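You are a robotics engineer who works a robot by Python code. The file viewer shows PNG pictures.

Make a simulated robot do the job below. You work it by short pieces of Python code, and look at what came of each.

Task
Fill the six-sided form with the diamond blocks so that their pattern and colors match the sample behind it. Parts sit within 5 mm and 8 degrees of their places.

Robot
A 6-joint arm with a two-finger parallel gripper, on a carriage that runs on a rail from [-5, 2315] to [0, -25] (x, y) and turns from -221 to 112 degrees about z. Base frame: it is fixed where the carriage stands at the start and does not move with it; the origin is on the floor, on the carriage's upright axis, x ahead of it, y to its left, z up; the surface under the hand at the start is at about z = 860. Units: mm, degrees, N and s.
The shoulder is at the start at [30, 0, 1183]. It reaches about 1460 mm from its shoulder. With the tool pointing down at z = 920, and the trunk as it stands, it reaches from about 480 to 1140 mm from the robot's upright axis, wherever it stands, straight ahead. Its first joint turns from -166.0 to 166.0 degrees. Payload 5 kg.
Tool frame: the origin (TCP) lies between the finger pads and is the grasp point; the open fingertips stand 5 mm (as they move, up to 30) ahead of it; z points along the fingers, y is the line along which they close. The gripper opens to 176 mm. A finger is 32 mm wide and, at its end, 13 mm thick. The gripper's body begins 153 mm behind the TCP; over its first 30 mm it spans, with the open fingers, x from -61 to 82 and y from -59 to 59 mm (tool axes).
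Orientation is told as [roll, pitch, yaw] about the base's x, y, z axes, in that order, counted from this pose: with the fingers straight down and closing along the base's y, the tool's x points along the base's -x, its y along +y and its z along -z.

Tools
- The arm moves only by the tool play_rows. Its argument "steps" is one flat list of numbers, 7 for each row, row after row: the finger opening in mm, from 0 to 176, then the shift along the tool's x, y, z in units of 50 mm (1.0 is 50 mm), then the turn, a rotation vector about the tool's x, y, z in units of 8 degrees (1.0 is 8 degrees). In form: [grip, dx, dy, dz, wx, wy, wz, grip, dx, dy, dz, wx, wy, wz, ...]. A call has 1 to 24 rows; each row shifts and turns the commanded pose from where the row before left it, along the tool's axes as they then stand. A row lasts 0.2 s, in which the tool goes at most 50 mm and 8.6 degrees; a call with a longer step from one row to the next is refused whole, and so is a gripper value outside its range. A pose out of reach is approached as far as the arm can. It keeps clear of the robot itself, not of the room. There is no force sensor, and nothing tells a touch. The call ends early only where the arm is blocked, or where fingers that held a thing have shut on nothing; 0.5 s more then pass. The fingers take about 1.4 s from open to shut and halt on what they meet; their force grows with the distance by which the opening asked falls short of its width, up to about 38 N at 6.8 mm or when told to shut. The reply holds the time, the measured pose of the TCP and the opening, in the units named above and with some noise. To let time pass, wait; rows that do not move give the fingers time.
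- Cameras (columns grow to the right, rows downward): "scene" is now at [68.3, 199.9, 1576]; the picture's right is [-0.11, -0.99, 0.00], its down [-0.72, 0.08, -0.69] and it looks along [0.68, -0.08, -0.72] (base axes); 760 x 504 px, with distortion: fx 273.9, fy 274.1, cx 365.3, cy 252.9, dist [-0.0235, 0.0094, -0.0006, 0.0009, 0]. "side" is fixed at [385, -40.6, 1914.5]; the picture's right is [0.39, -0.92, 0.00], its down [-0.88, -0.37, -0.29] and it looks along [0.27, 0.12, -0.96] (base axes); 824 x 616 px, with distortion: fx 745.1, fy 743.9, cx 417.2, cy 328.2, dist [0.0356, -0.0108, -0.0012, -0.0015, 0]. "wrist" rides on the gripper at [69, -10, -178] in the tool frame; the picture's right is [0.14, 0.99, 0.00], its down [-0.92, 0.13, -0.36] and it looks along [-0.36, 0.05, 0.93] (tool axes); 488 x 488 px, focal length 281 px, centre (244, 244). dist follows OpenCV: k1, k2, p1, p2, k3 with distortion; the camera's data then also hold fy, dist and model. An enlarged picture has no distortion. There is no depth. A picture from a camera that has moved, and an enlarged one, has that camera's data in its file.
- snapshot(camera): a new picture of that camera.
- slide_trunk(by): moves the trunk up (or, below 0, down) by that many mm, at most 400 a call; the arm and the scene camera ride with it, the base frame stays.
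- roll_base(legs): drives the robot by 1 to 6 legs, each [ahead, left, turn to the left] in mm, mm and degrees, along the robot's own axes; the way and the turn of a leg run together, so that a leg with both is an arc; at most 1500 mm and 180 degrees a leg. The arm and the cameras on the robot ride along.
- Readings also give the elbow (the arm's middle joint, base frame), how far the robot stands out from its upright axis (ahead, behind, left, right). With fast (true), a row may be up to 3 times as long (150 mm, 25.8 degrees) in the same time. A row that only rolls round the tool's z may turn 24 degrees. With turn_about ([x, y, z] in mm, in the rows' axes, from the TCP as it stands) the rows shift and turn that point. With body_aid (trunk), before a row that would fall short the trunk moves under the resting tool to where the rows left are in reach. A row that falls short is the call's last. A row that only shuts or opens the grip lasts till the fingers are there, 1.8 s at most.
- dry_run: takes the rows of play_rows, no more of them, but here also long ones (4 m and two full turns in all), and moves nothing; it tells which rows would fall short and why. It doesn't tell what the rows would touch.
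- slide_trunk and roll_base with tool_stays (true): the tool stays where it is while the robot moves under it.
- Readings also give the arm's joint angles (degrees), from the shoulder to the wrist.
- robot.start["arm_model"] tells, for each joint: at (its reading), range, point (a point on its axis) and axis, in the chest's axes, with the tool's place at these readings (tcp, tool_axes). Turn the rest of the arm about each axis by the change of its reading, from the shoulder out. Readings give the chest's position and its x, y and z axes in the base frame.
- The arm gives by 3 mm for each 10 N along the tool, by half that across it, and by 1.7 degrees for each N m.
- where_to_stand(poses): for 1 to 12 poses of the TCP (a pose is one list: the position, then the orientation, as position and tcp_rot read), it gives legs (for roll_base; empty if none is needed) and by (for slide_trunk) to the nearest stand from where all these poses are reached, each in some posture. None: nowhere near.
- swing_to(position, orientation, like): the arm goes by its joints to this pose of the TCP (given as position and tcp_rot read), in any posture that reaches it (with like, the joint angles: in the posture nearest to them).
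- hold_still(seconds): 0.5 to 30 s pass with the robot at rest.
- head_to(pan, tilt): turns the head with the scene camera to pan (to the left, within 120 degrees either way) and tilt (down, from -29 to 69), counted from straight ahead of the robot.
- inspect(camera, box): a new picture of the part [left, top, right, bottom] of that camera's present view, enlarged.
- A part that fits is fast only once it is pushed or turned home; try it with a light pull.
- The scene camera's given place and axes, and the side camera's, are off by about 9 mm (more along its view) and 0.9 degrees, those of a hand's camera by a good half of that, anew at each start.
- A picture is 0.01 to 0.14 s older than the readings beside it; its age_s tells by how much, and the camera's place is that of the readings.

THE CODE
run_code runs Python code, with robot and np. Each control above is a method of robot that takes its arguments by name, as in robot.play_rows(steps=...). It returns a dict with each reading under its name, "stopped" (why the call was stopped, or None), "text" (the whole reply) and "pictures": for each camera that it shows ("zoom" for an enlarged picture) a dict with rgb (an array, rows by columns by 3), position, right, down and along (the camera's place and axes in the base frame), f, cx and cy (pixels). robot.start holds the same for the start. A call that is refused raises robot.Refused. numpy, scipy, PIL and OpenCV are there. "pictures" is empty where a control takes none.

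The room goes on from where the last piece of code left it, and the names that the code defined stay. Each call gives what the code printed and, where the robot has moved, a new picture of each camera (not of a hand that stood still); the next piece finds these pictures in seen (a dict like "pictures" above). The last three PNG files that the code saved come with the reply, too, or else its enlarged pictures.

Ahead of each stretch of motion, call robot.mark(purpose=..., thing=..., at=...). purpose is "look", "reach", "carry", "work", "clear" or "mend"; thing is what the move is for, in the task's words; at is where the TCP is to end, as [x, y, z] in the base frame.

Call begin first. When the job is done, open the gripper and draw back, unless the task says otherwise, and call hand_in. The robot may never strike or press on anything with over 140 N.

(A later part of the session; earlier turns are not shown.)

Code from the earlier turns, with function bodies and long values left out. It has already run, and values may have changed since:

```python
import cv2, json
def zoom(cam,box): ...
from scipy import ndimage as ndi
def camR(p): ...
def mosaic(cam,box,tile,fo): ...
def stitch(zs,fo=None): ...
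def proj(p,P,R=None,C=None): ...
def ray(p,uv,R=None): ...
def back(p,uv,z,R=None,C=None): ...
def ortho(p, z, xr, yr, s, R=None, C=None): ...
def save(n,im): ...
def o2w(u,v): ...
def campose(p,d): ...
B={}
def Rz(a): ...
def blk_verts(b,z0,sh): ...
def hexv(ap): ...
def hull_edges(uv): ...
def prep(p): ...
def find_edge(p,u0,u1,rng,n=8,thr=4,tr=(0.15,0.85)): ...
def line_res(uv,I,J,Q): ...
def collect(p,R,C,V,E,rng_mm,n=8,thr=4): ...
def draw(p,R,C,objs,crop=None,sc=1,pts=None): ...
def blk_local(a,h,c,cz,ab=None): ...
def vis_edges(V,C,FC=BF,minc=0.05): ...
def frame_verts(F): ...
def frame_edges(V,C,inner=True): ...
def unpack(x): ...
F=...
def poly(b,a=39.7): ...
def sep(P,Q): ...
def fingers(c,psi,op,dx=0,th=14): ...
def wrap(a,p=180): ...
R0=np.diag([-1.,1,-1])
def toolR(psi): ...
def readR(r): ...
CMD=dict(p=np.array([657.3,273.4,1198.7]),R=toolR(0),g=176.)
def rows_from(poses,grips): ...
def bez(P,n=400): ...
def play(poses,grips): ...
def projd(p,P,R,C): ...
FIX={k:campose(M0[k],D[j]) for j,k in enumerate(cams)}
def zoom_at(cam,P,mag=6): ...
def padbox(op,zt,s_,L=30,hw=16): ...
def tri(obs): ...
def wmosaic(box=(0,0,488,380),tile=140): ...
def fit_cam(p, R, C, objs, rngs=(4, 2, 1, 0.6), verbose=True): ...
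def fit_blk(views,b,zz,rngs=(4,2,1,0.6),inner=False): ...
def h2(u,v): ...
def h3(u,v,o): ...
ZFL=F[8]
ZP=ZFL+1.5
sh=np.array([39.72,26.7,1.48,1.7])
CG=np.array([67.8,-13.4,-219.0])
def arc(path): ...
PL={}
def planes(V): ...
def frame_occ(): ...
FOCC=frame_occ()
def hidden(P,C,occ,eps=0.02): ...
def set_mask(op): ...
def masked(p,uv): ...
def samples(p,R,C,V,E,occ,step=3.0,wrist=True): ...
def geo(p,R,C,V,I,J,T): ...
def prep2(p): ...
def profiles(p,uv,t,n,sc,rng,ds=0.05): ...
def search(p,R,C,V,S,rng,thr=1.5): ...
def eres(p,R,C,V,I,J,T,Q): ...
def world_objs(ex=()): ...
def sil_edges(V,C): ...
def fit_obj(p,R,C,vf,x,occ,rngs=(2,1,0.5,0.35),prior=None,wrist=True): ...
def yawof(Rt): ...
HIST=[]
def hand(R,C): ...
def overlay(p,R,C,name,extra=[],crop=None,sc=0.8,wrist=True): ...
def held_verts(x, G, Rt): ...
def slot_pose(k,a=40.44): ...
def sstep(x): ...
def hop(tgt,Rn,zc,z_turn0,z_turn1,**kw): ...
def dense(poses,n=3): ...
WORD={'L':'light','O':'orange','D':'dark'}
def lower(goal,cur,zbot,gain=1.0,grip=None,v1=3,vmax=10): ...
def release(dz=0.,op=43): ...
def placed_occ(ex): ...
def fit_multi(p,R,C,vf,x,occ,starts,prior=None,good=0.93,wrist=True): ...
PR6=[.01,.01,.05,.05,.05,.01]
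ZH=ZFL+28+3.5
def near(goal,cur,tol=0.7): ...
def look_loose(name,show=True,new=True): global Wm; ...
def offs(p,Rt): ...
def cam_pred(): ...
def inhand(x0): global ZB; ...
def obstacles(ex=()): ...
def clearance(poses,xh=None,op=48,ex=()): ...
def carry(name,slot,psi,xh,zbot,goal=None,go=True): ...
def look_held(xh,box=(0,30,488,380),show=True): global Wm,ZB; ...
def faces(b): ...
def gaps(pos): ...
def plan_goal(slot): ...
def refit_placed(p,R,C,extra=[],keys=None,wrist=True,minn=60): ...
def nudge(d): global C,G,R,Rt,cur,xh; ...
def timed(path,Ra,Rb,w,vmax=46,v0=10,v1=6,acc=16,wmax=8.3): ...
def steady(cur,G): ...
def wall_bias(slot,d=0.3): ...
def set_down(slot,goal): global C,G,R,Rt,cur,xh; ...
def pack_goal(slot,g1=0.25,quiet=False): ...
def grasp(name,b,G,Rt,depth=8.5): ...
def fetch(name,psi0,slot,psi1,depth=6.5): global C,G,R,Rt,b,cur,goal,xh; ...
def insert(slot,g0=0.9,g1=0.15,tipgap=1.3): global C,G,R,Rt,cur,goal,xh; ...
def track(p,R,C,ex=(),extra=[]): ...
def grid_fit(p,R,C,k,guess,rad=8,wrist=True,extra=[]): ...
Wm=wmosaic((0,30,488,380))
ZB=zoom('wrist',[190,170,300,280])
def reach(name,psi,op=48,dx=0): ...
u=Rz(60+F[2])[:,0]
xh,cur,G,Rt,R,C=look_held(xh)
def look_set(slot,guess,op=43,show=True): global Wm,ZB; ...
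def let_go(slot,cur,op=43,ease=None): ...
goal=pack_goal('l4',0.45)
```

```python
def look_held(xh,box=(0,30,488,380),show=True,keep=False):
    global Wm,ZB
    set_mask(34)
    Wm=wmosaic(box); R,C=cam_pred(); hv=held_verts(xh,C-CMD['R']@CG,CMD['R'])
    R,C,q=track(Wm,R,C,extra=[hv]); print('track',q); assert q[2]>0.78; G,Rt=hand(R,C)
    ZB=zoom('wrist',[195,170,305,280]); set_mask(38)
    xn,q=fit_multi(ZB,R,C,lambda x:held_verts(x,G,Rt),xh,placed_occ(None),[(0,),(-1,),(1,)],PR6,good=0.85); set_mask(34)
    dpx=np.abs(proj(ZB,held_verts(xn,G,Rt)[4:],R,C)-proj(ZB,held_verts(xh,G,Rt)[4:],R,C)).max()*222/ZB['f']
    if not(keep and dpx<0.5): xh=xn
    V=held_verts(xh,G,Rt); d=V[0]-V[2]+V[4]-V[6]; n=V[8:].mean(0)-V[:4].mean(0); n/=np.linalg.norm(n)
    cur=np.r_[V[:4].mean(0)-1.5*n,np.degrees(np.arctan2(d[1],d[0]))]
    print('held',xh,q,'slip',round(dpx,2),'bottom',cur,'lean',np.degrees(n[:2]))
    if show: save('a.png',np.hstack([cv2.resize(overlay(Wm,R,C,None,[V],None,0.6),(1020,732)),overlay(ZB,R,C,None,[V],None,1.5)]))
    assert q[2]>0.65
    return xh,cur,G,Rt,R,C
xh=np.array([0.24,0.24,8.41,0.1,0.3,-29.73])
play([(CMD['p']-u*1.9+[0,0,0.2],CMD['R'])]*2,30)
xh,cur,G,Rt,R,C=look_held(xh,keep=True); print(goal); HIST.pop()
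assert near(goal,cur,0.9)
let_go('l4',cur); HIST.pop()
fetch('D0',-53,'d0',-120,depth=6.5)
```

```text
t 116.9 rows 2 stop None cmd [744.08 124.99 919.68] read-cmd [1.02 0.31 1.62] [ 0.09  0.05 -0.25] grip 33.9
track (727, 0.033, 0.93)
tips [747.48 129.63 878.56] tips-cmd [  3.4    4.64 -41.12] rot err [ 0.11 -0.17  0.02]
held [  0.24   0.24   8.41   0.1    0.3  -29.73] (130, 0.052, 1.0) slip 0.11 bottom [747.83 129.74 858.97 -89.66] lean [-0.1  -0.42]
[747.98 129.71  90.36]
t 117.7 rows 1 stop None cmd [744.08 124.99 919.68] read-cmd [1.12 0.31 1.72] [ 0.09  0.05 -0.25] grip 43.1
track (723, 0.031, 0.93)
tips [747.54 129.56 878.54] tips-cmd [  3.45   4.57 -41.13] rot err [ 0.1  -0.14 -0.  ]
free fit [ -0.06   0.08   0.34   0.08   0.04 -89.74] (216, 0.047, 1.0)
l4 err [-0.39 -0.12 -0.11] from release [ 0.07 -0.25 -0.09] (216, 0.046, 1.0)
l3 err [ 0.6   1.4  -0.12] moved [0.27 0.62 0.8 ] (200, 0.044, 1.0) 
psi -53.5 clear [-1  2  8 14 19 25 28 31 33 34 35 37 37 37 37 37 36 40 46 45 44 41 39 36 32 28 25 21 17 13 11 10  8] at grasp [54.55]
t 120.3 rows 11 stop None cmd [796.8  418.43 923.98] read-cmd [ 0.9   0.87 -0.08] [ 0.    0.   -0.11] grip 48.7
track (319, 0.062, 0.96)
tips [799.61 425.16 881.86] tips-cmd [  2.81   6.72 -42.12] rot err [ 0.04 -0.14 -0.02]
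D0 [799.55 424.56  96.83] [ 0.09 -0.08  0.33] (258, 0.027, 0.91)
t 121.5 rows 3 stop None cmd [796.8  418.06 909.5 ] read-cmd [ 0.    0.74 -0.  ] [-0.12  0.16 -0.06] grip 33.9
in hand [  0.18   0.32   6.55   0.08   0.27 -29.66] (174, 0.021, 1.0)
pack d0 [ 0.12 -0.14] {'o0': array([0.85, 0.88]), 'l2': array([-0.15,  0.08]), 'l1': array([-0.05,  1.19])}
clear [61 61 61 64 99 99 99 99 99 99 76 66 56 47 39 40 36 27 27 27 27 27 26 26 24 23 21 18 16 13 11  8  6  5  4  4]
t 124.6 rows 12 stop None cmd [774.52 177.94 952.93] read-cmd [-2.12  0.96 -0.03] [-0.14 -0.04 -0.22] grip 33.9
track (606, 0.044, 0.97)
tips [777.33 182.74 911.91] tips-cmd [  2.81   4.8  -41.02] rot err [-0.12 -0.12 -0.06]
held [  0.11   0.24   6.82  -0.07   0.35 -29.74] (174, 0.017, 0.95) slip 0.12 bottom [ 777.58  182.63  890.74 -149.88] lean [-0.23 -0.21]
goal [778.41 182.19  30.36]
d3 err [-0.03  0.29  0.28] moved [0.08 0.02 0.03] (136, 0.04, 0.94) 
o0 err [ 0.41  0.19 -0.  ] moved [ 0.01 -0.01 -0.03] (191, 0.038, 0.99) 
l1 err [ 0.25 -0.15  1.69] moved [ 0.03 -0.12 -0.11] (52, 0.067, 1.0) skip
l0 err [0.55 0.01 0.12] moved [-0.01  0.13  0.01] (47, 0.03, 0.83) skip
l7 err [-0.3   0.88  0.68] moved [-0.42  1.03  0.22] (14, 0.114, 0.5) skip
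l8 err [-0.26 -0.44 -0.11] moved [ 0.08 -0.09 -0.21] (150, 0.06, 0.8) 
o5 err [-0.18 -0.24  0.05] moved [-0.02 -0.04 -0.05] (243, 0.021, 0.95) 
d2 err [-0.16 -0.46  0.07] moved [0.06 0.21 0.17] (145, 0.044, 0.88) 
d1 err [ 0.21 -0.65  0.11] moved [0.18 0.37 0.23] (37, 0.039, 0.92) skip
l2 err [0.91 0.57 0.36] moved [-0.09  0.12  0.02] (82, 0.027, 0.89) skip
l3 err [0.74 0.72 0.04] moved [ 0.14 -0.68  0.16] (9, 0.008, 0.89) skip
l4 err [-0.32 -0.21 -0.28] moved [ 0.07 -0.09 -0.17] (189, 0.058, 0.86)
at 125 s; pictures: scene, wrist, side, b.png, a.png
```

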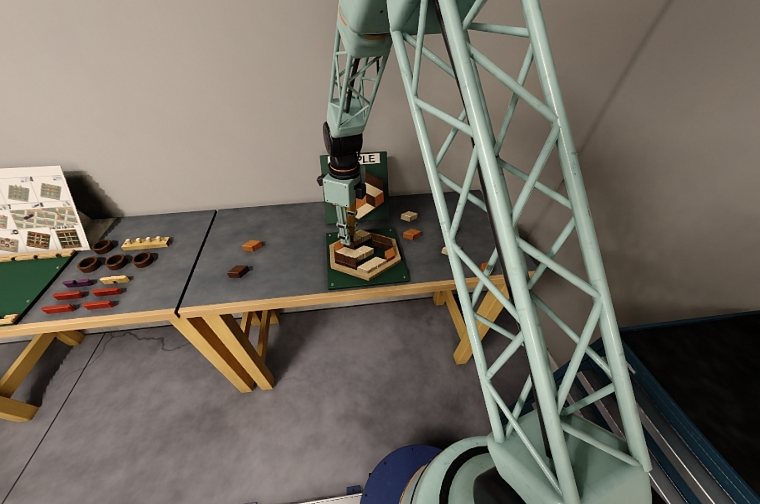

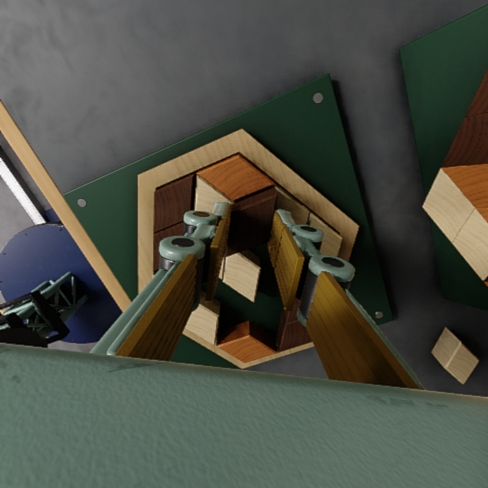

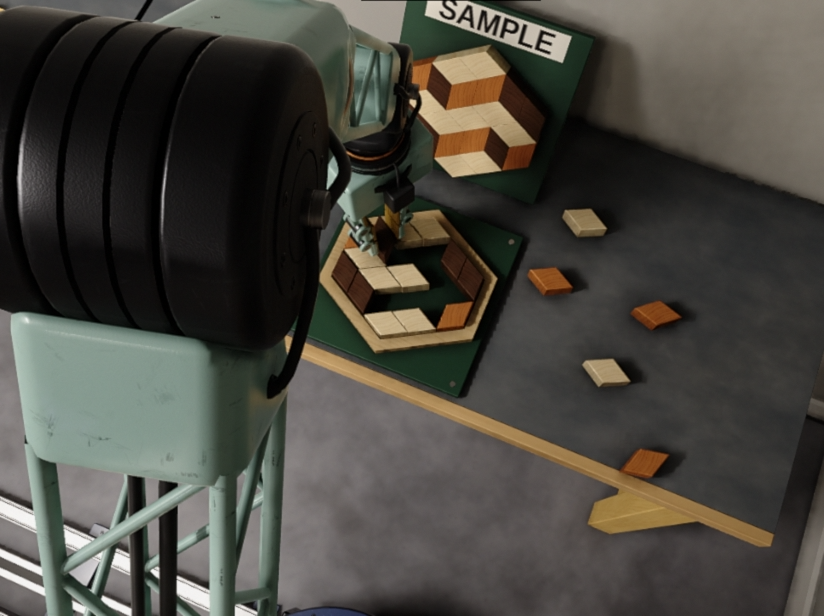

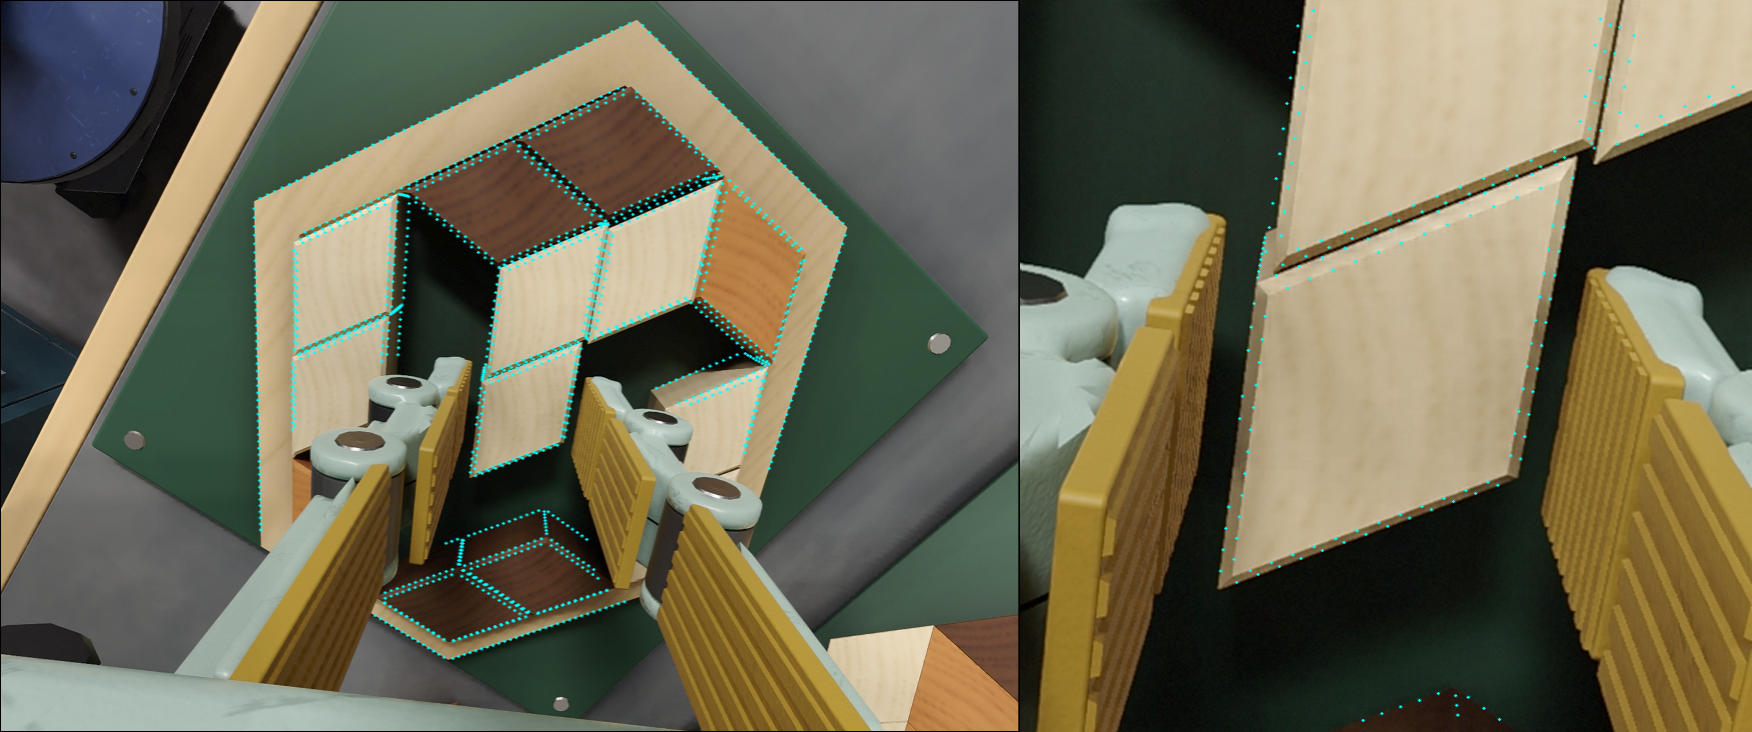

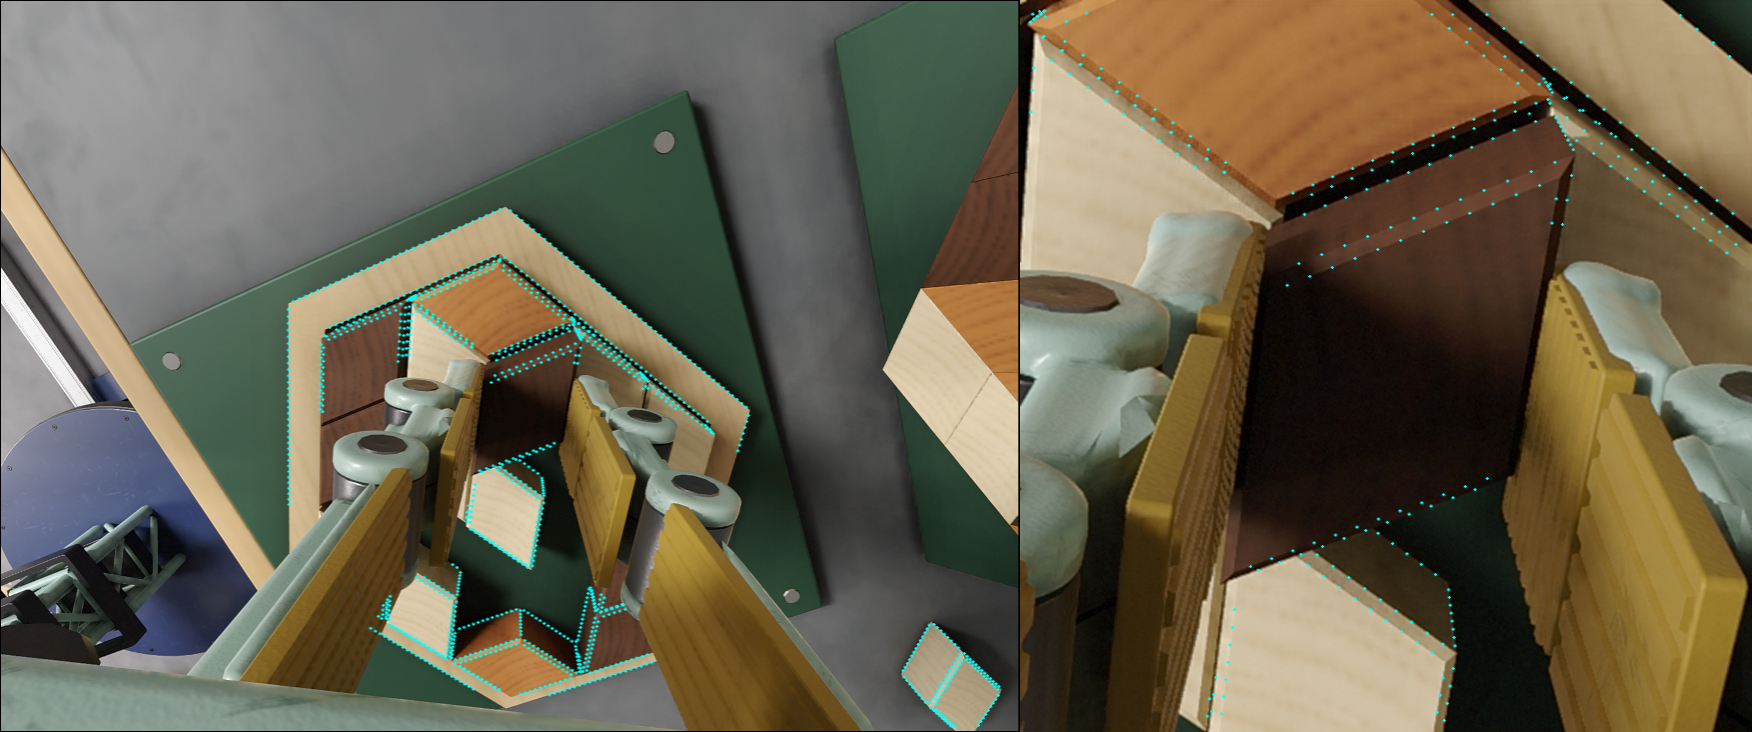

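```python
def insert(slot,g0=0.85,g1=0.65,tipgap=1.3,bias=(0,0)):
    global xh,cur,G,Rt,R,C,goal
    e=offs(CMD['p'],CMD['R'])-(G-CMD['p']); c=cur.copy(); c[:3]+=e*[0.5,0.5,0.7]
    ga=pack_goal(slot,g0,True)+np.r_[bias,0]; goal=pack_goal(slot,g1)+np.r_[bias,0]
    dz=(ZFL+28+tipgap)-(G[2]+c[2]-cur[2]); da=(ga-c[:3])[:2]*0.95; db=(goal-ga)[:2]
    zz=np.linspace(0,dz,300); w=1-(1-np.clip(-zz/3,0,1))**2; w2=sstep((-zz-9)/(-dz-9))
    path=CMD['p']+np.c_[w[:,None]*da+w2[:,None]*db,zz]; print('shift',da,db,round(dz,2))
    play(timed(path,CMD['R'],Rz(wrap(goal[2]-cur[3]))@CMD['R'],w,vmax=7,v0=2.2,v1=5,acc=1.6),CMD['g'])
    xh,cur,G,Rt,R,C=look_held(xh,keep=True); print('goal',goal)
    assert G[2]<ZFL+28+3.5 and near(goal,cur,1.3)
insert('d0')
```

```text
pack d0 [0.31 0.2 ] {'o0': array([0.84, 0.84]), 'l2': array([-0.15,  0.08]), 'l1': array([-0.05,  1.19])}
shift [ 0.52 -0.18] [0.11 0.2 ] -24.0
t 126.1 rows 6 stop None cmd [775.15 177.96 928.93] read-cmd [0.05 0.54 2.07] [-0.19 -0.12 -0.46] grip 33.9
track (555, 0.038, 0.94)
tips [778.75 183.19 889.02] tips-cmd [  3.6    5.23 -39.92] rot err [-0.11 -0.13 -0.19]
held [  0.11   0.24   6.82  -0.07   0.35 -29.74] (142, 0.031, 0.92) slip 0.22 bottom [ 779.    183.1   867.84 -149.76] lean [-0.24 -0.23]
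goal [778.6  182.53  30.36]
at 126 s; pictures: scene, wrist, side, a.png
```

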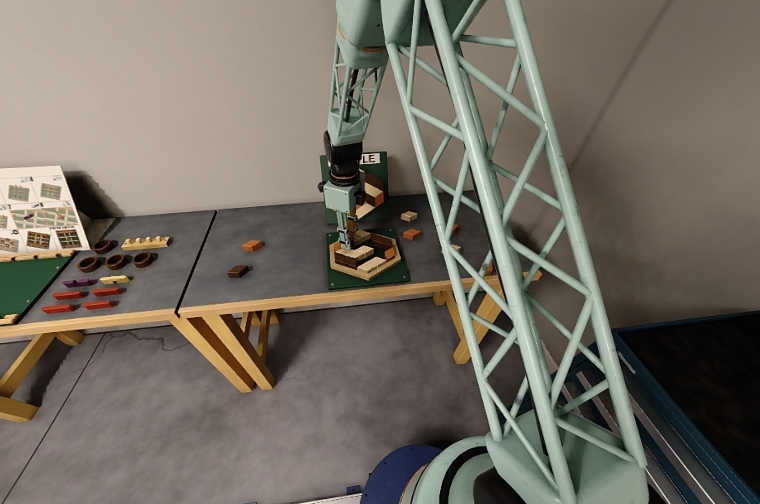

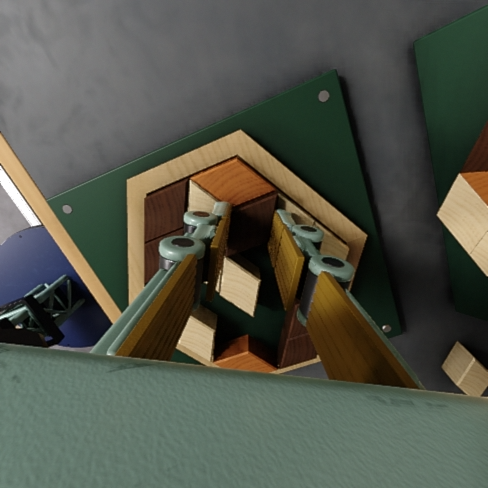

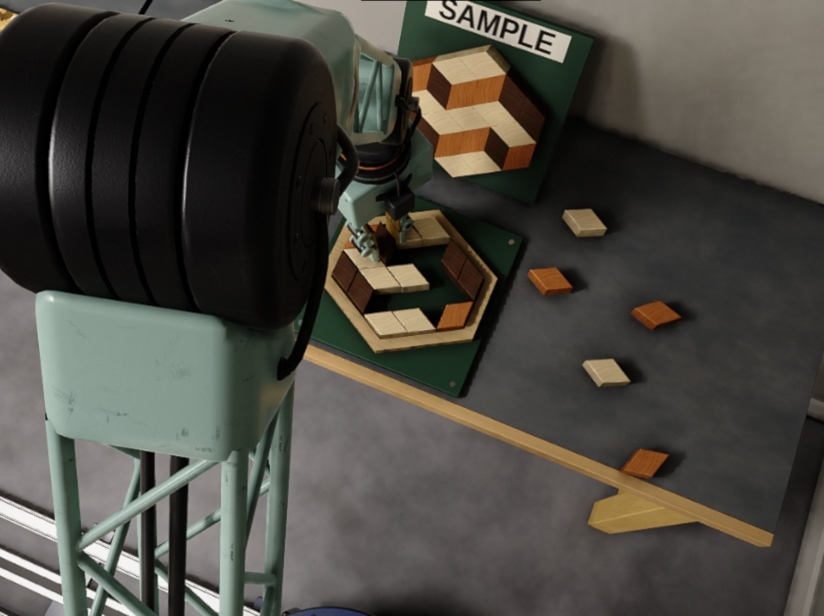

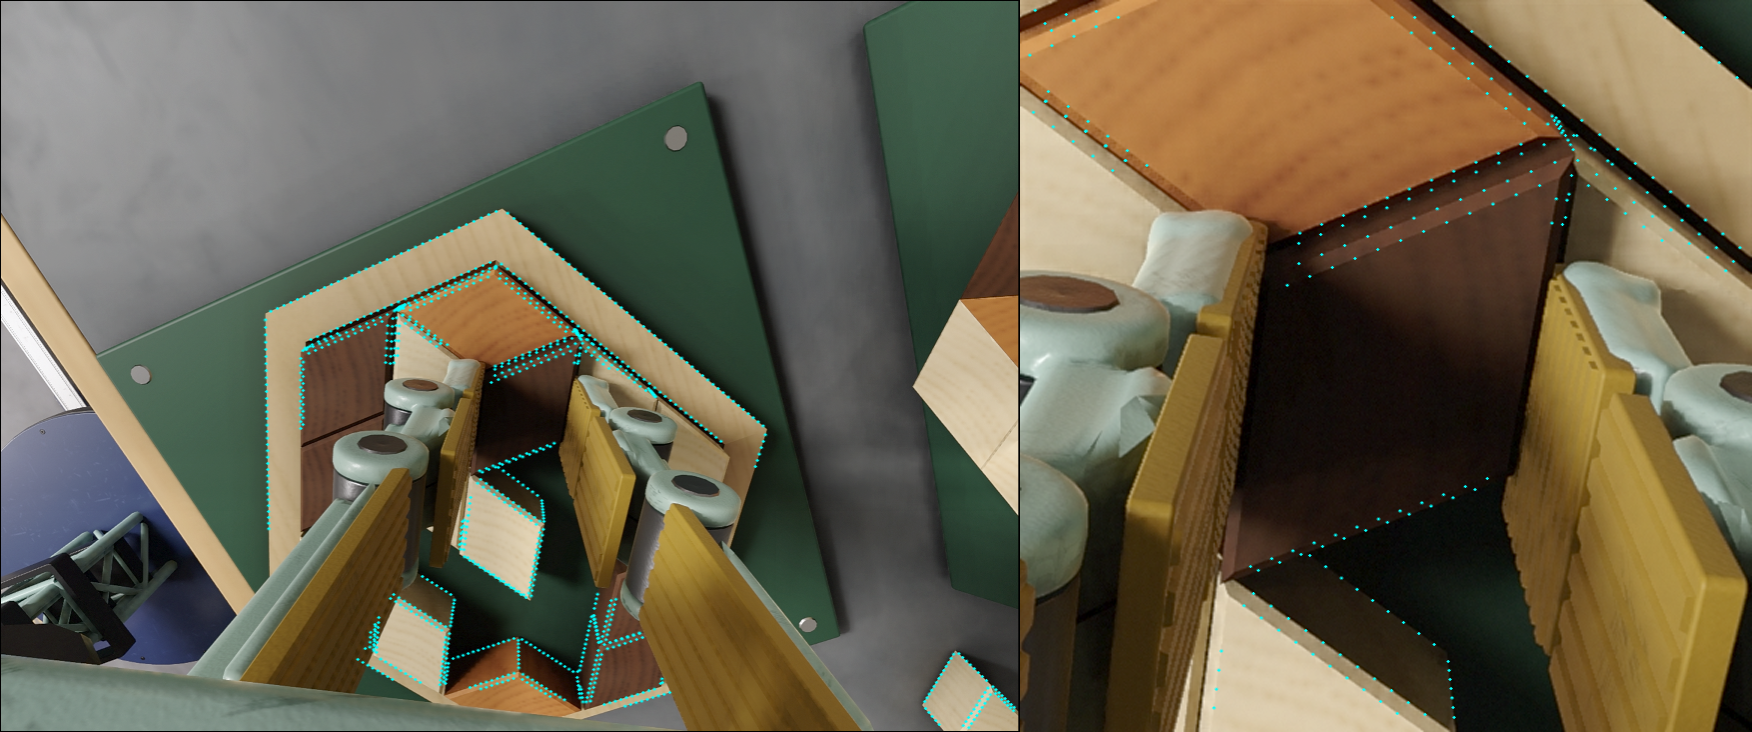

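```python
HIST.pop()
let_go('d0',cur)
```

```text
t 126.9 rows 1 stop None cmd [775.15 177.96 928.93] read-cmd [1.25 0.64 1.37] [-0.05 -0.09  0.14] grip 43.2
track (495, 0.054, 0.92)
tips [779.7  183.   887.86] tips-cmd [  4.55   5.03 -41.08] rot err [-0.06 -0.1   0.26]
free fit [  -0.04   -0.34   -1.26   -0.89   -0.24 -148.03] (186, 0.036, 0.85)
d0 err [ 1.77 -0.14  1.61] from release [ 1.06 -0.91  1.73] (187, 0.054, 0.83)
Traceback (most recent call last):
  File "code50", line 3, in <module>
    let_go('d0',cur)
    ~~~~~~^^^^^^^^^^
  File "code45", line 18, in let_go
    q,R,C=look_set(slot,cur[[0,1,3]],op); assert q[2]>0.75
          ~~~~~~~~^^^^^^^^^^^^^^^^^^^^^^
  File "code45", line 12, in look_set
    assert abs(x6[2])<1.2
           ^^^^^^^^^^^^^^
AssertionError
at 127 s; pictures: scene, wrist, side, b.png
```

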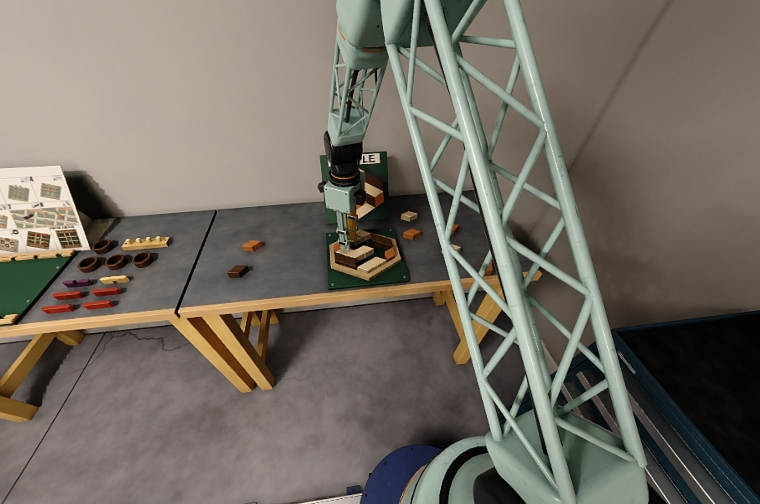

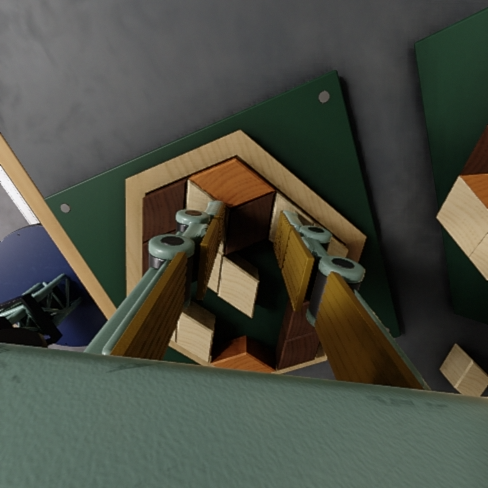

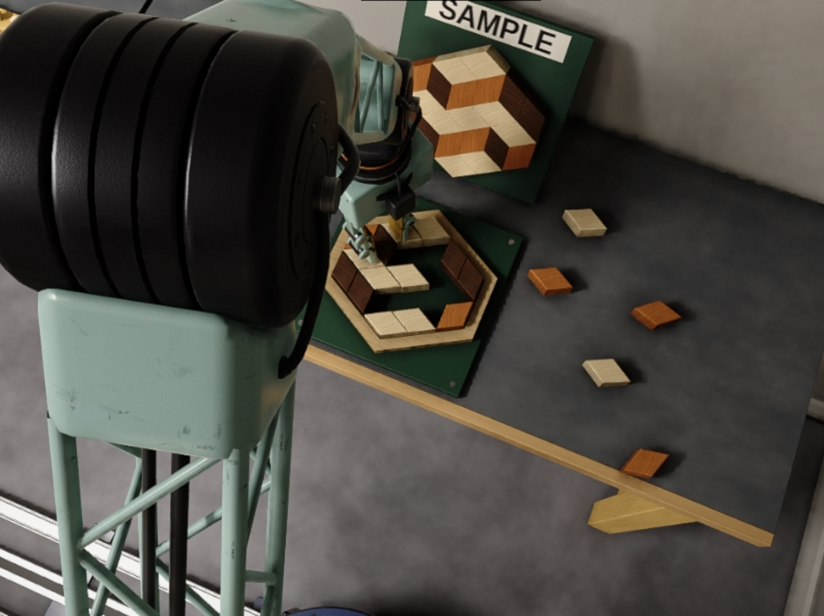

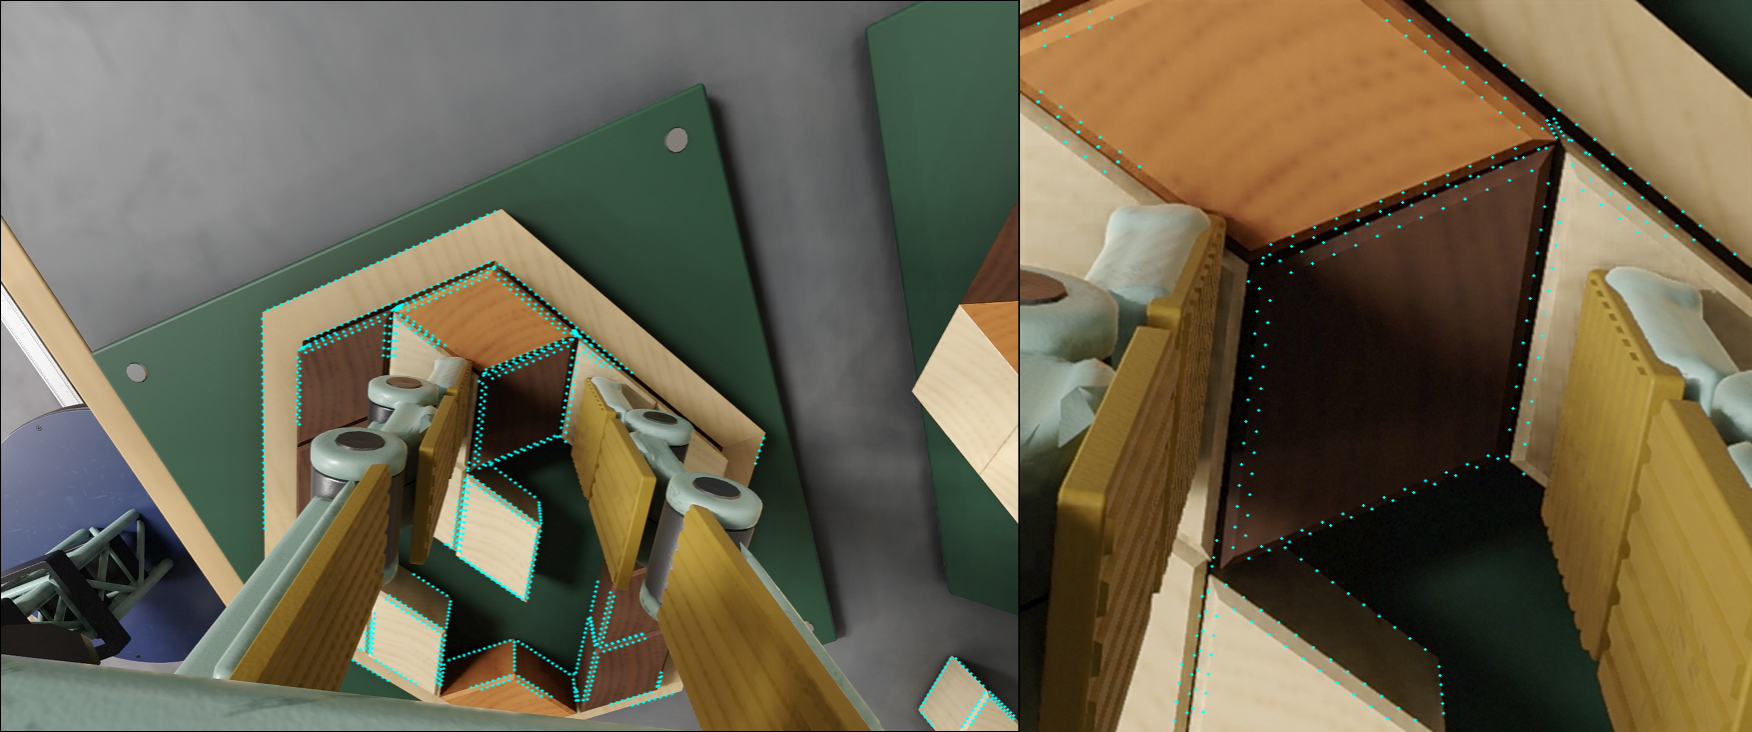

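```python
def grid_fit(p,R,C,k,guess,rad=8,wrist=True,extra=[],das=(-3,-1.5,0,1.5,3)):
    occ=FOCC+[planes(V) for V in extra]+[planes(blk_verts(b,ZP-0.5,sh)) for j,b in PL.items() if j!=k]; cand=[]
    for da in das:
        x0=np.array(guess,float)+[0,0,da]; V=blk_verts(x0,ZP,sh); S=samples(p,R,C,V,[e for e in vis_edges(V,C) if min(e)>=4],occ,2,wrist)
        uv,t,n,sc=geo(p,R,C,V,*S); ss,m=profiles(p,uv,t,n,sc,rad*1.5,0.1)
        pk=np.zeros_like(m); pk[:,1:-1]=((m[:,1:-1]>=m[:,:-2])&(m[:,1:-1]>m[:,2:]))*np.clip(m[:,1:-1]/5,0,1)**2; m=ndi.gaussian_filter1d(pk,2.5,axis=1)
        A=np.stack([((geo(p,R,C,V+d,*S)[0]-uv)*n).sum(1)/sc for d in np.eye(3)[:2]],1)
        g=np.array(np.meshgrid(*[np.arange(-rad,rad+.1,0.25)]*2)).reshape(2,-1).T
        s=np.take_along_axis(m,np.round((A@g.T-ss[0])/0.1).astype(int).clip(0,len(ss)-1),1).mean(0)
        for _ in range(4):
            i=s.argmax(); cand.append((s[i],(g[i,0],g[i,1],da))); s[np.linalg.norm(g-g[i],axis=1)<0.7]=0
    cand.sort(reverse=True)
    return fit_multi(p,R,C,lambda x:blk_verts(x,ZP,sh),guess,occ,[c[1] for c in cand[:8]],good=0.95,wrist=wrist)
set_mask(43); R,C,q=track(Wm,*cam_pred(),ex=('d0',)); set_mask(47)
b,q=grid_fit(ZB,R,C,'d0',cur[[0,1,3]],4); PL['d0']=b; e=b-slot_pose('d0'); print(e[:2],wrap(e[2]),q)
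x6,q6=fit_obj(ZB,R,C,lambda x:held_verts(x,np.r_[b[:2],ZFL+28],R0),[0,0,0,0,0,b[2]],placed_occ('d0'),rngs=(0.4,0.3),prior=PR6); print(x6,q6)
overlay(ZB,R,C,'b.png',sc=1.5)
assert abs(x6[2])<1.2
def survey(cam,keys=None,name='c.png'):
    z=zoom_at(cam,np.r_[F[:2],880],4 if cam=='side' else 8); Rr,Cc=FIX[cam]
    refit_placed(z,Rr,Cc,keys=keys,wrist=False,minn=100) if keys else None
    save(name,ortho(z,ZFL+27,(F[0]-125,F[0]+125),(F[1]-130,F[1]+130),3.2,Rr,Cc)); return z
def fetch(name,psi0,slot,psi1,depth=6.5,sv=None,keys=None):
    global xh,cur,G,Rt,R,C,goal,b
    reach(name,psi0)
    if sv: survey(sv,keys)
    b,q,G,Rt,R,C=look_loose(name); assert q[2]>0.8 and np.linalg.norm((b-B[name])[:2])<1.5
    xh=grasp(name,b,G,Rt,depth)
    goal=pack_goal(slot,0.85)
    carry(name,slot,psi1,xh,ZH,goal)
    xh,cur,G,Rt,R,C=look_held(xh); print('goal',goal)
    refit_placed(Wm,R,C,[held_verts(xh,G,Rt)],keys=[k for k in PL if np.linalg.norm((PL[k]-goal)[:2])<60],minn=110)
fetch('O1',-106,'o1',-60,sv='side',keys=['d0','l1','l2','l3','l4','l0'])
```

```text
[ 0.25 -0.19] 1.5543108402701478 (203, 0.031, 0.9)
[  -0.02   -0.12   -0.45   -0.23    0.13 -148.14] (203, 0.032, 0.9)
psi -106.1 clear [ 6 12 17 21 25 29 31 33 35 36 37 50 52 59 74 99 99 99 99 76 62 47 44 43 40 38 36 32 28 25 21 17 13 11 10  8] at grasp [69.56]
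t 129.8 rows 12 stop None cmd [838.41 533.74 923.92] read-cmd [1.79 0.26 1.08] [ 0.03  0.1  -0.17] grip 48.4
d0 err [ 0.28 -0.08  1.62] moved [0.03 0.11 0.06] (237, 0.042, 0.72) 
l1 err [ 0.58 -0.23  0.43] moved [ 0.36 -0.21 -1.37] (261, 0.082, 0.72) 
l2 err [0.45 0.28 0.37] moved [-0.54 -0.17  0.03] (196, 0.08, 0.71) 
l3 err [0.65 1.4  0.21] moved [0.06 0.   0.33] (250, 0.058, 0.76) 
l4 err [-0.24 -0.14 -0.18] moved [0.08 0.06 0.1 ] (260, 0.056, 0.9) 
l0 err [ 0.58 -0.02 -0.02] moved [ 0.02  0.1  -0.13] (252, 0.044, 0.82) 
track (132, 0.049, 0.94)
tips [841.81 542.22 882.16] tips-cmd [  3.4    8.48 -41.77] rot err [-0.33  0.03  0.03]
O1 [841.48 541.69 103.9 ] [-0.01 -0.05  0.03] (258, 0.043, 0.96)
t 131.4 rows 4 stop None cmd [838.18 533.38 909.31] read-cmd [ 0.72 -0.08  0.59] [ 0.06  0.19 -0.27] grip 34.0
in hand [-0.14  0.31  6.84  0.21  0.13 30.05] (200, 0.02, 0.98)
pack o1 [ 0.58 -0.82] {'l1': array([0.97, 1.27]), 'l4': array([0.85, 0.98]), 'd0': array([-0.26,  0.86])}
clear [75 75 75 76 76 76 99 99 99 99 99 99 99 99 99 99 99 99 70 57 43 41 36 27 27 26 26 25 24 23 21 20 19 16 14 12 10  8  6  5  4  4]
t 134.5 rows 14 stop None cmd [775.6  142.26 952.51] read-cmd [0.1  0.54 1.99] [-0.26 -0.15 -0.32] grip 34.0
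track (860, 0.042, 0.93)
tips [779.34 146.2  911.67] tips-cmd [  3.74   3.94 -40.84] rot err [-0.1  -0.21 -0.05]
held [-0.25  0.25  7.27 -0.    0.42 30.02] (199, 0.022, 0.98) slip 0.08 bottom [779.4  146.69 890.94 -29.81] lean [ 0.   -0.26]
goal [779.09 146.49 -29.64]
l1 err [ 0.58 -0.19  0.46] moved [-0.01  0.04  0.03] (84, 0.06, 0.98) skip
l0 err [ 0.63 -0.04 -0.07] moved [ 0.05 -0.02 -0.04] (53, 0.039, 0.72) skip
l3 err [0.58 1.43 0.02] moved [-0.07  0.03 -0.19] (192, 0.078, 0.9) 
l4 err [-0.35 -0.14 -0.18] moved [-0.1   0.01  0.  ] (74, 0.071, 1.0) skip
d0 err [ 0.23 -0.09  1.63] moved [-0.05 -0.    0.02] (200, 0.042, 0.93)
at 135 s; pictures: scene, wrist, side, b.png, c.png, a.png
```

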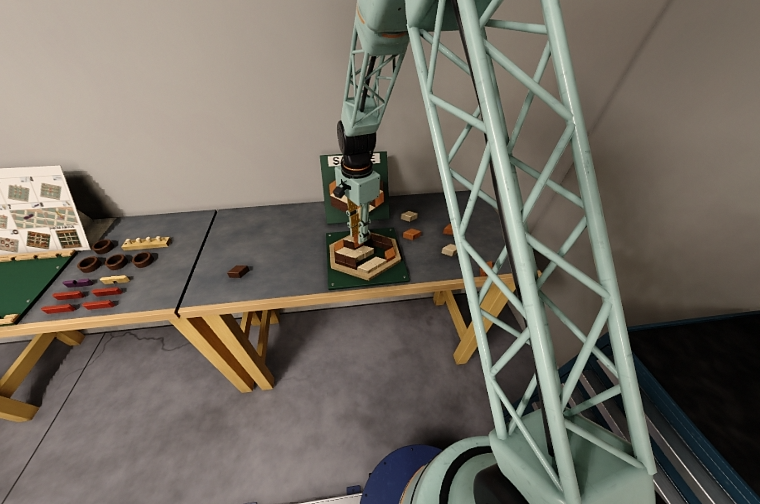

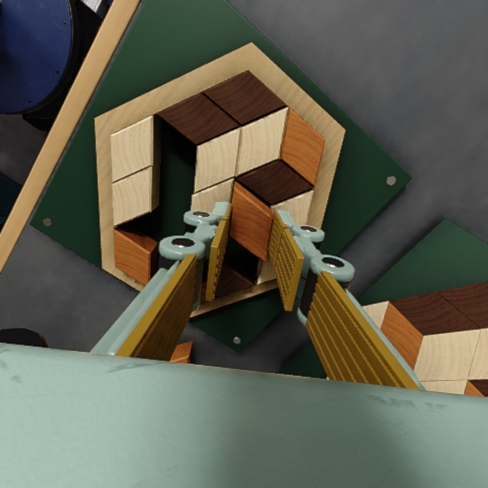

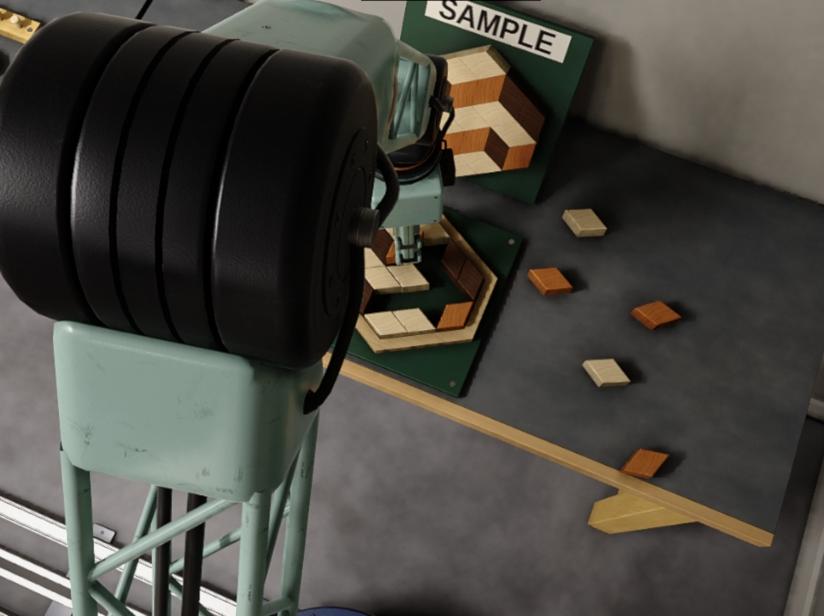

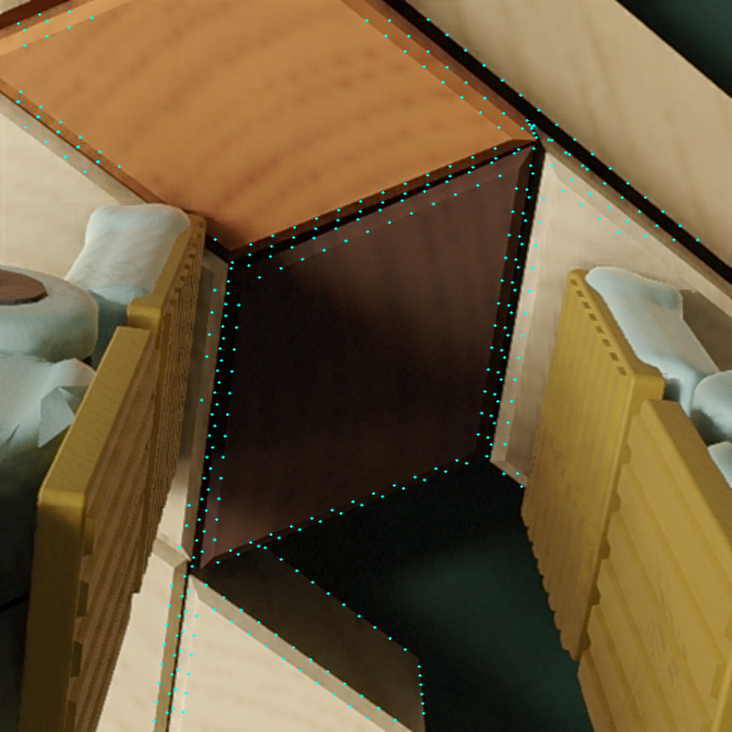

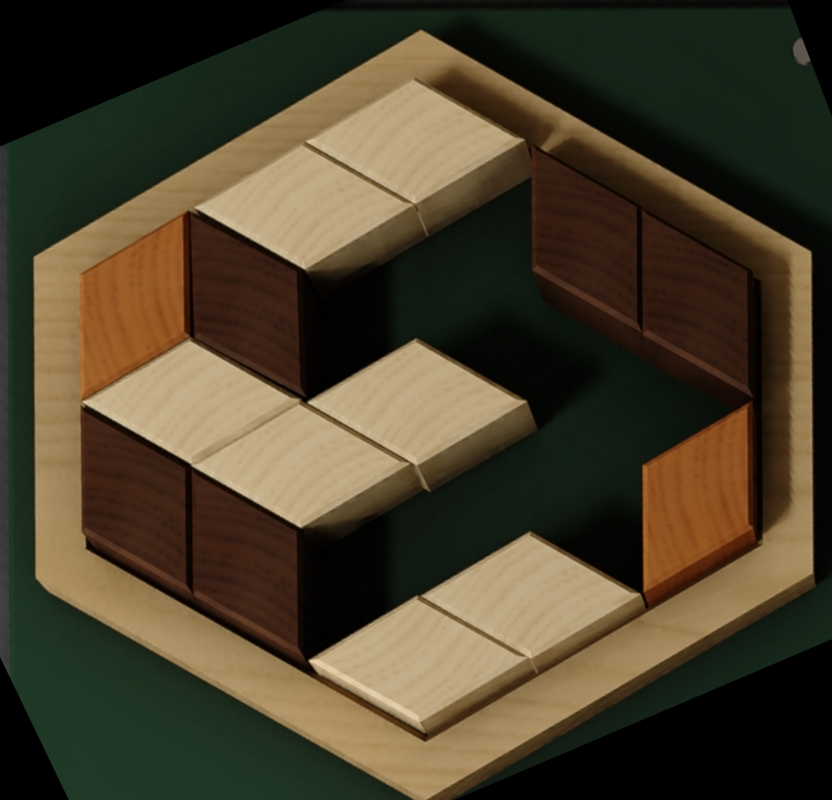

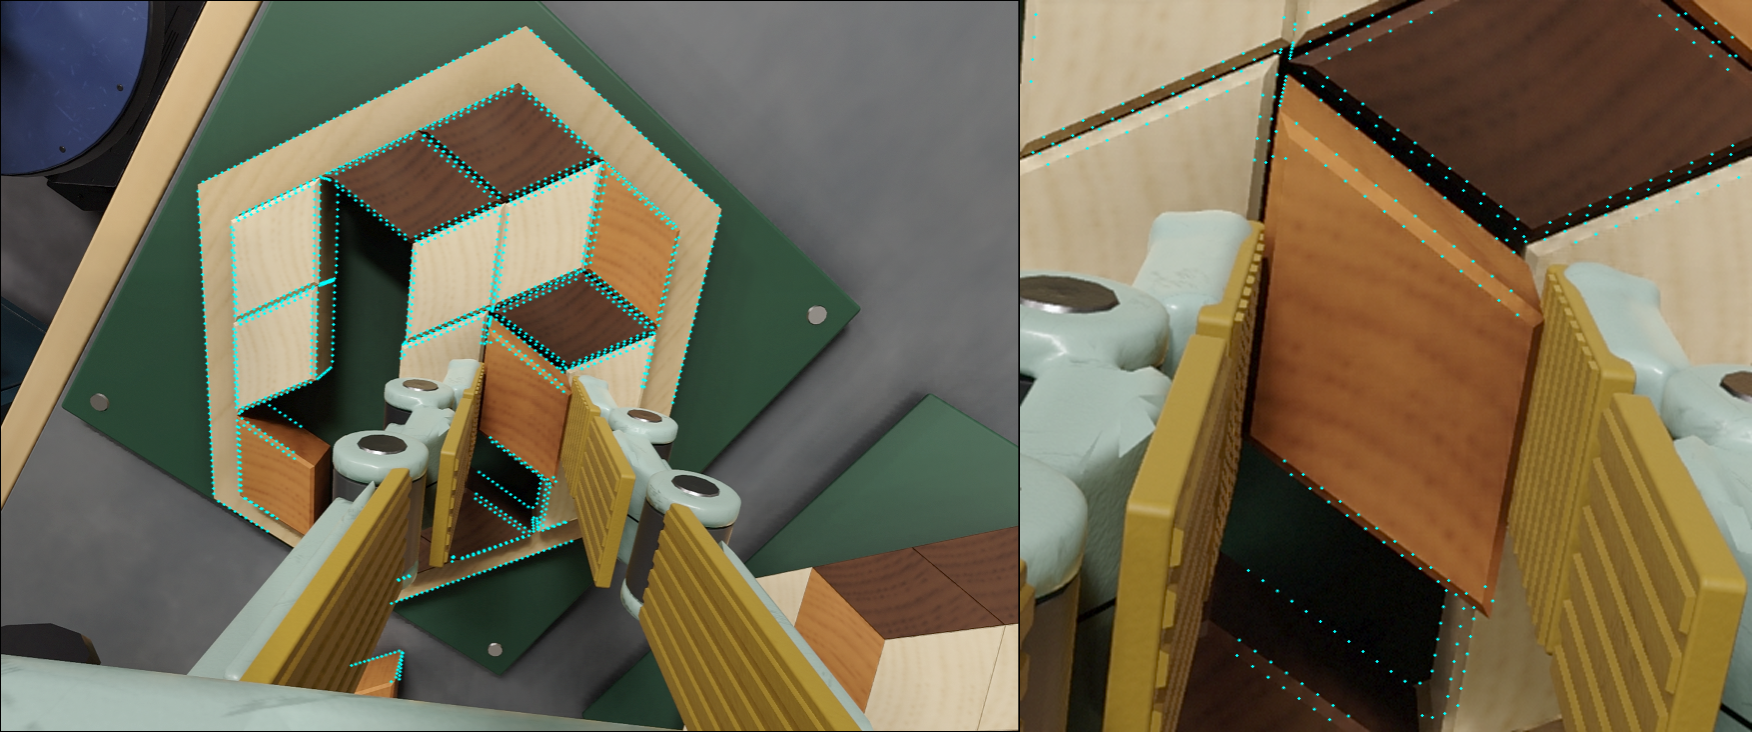

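```python
insert('o1',0.7,0.15)
let_go('o1',cur)
fetch('O2',-61,'o2',0,sv='scene')
```

```text
pack o1 [ 0.18 -0.14] {'l1': array([0.97, 1.27]), 'l4': array([0.85, 0.98]), 'd0': array([-0.27,  0.86])}
shift [-0.17 -0.04] [-0.32  0.55] -23.66
t 136.2 rows 6 stop None cmd [775.11 142.77 928.85] read-cmd [-0.11 -0.17  1.35] [-0.21 -0.24  0.11] grip 34.0
track (847, 0.046, 0.91)
tips [778.59 147.5  887.57] tips-cmd [  3.48   4.74 -41.28] rot err [-0.05 -0.29  0.24]
held [-0.25  0.25  7.27 -0.    0.42 30.02] (163, 0.04, 0.99) slip 0.15 bottom [778.68 148.01 866.83 -29.35] lean [-0.07 -0.31]
goal [778.69 147.18 -29.64]
t 136.9 rows 1 stop None cmd [775.11 142.77 928.85] read-cmd [-0.01 -0.17  1.25] [-0.21 -0.24  0.11] grip 43.2
track (825, 0.049, 0.89)
tips [778.67 147.52 887.46] tips-cmd [  3.56   4.76 -41.39] rot err [-0.05 -0.23  0.25]
free fit [ -0.04   0.04   0.15   0.07  -0.27 -29.66] (211, 0.052, 0.96)
o1 err [ 0.25 -0.38 -0.02] from release [ 0.09 -1.07 -0.32] (212, 0.054, 0.96)
l1 err [ 0.65 -0.26  0.17] moved [ 0.07 -0.02 -0.26] (107, 0.056, 0.93) 
l0 err [0.58 0.   0.  ] moved [-0.    0.02  0.03] (122, 0.054, 0.84) 
l3 err [-0.29  1.43 -0.3 ] moved [-0.87 -0.   -0.32] (184, 0.039, 0.9) 
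l4 err [-2.04 -0.17 -0.33] moved [-1.8  -0.02 -0.15] (57, 0.023, 0.74) skip
d0 err [0.21 0.29 0.91] moved [-0.02  0.37 -0.72] (187, 0.037, 0.96) 
psi -61.3 clear [ 6 12 17 22 27 32 34 36 38 38 38 38 37 36 34 41 41 39 34 30 25 21 17 13 11 10  8] at grasp [52.15]
t 139.2 rows 9 stop None cmd [827.08 -69.63 923.26] read-cmd [-1.08  0.23 -0.56] [-0.13 -0.18 -0.06] grip 48.6
track (402, 0.028, 0.99)
tips [831.95 -66.43 880.41] tips-cmd [  4.87   3.21 -42.85] rot err [-0.14 -0.15  0.14]
O2 [831.26 -67.08  88.79] [-0.04 -0.    0.14] (258, 0.052, 0.9)
t 141.1 rows 3 stop None cmd [826.63 -70.03 909.41] read-cmd [-1.73  0.73  0.19] [ 0.09  0.05 -0.16] grip 33.9
in hand [  0.02   0.31   7.29  -0.23   0.28 -29.85] (173, 0.022, 1.0)
pack o2 [ 0.77 -0.7 ] {'l0': array([1.16, 1.17]), 'o1': array([0.27, 0.29]), 'd1': array([1.66, 1.74])}
clear [48 48 48 44 41 38 31 26 30 32 25 23 24 25 26 27 27 27 27 27 27 25 24 22 20 17 14 11  9  6  5  4  4]
t 143.8 rows 11 stop None cmd [796.28 108.22 952.25] read-cmd [ 0.62  1.68 -0.15] [-0.    0.2   0.09] grip 33.9
track (862, 0.05, 0.92)
tips [800.43 112.5  911.  ] tips-cmd [  4.15   4.28 -41.25] rot err [0.16 0.15 0.14]
held [  0.04   0.32   7.08  -0.49   0.23 -29.9 ] (173, 0.016, 0.95) slip 0.06 bottom [800.3  112.64 890.09 -29.65] lean [0.37 0.33]
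goal [799.73 111.72 -29.64]
l1 err [ 0.58 -0.21  0.32] moved [-0.07  0.04  0.15] (29, 0.034, 1.0) skip
l0 err [0.55 0.02 0.13] moved [-0.03  0.02  0.13] (42, 0.058, 0.93) skip
d1 err [ 0.02 -1.04  0.03] moved [-0.01 -0.02  0.14] (118, 0.031, 0.96) 
l4 err [-2.12 -0.25 -0.06] moved [-1.88 -0.1   0.12] (180, 0.064, 0.66) skip
o1 err [-0.48  0.88  0.05] moved [-0.73  1.26  0.07] (102, 0.038, 0.85) skip
at 144 s; pictures: scene, wrist, side, b.png, c.png, a.png
```

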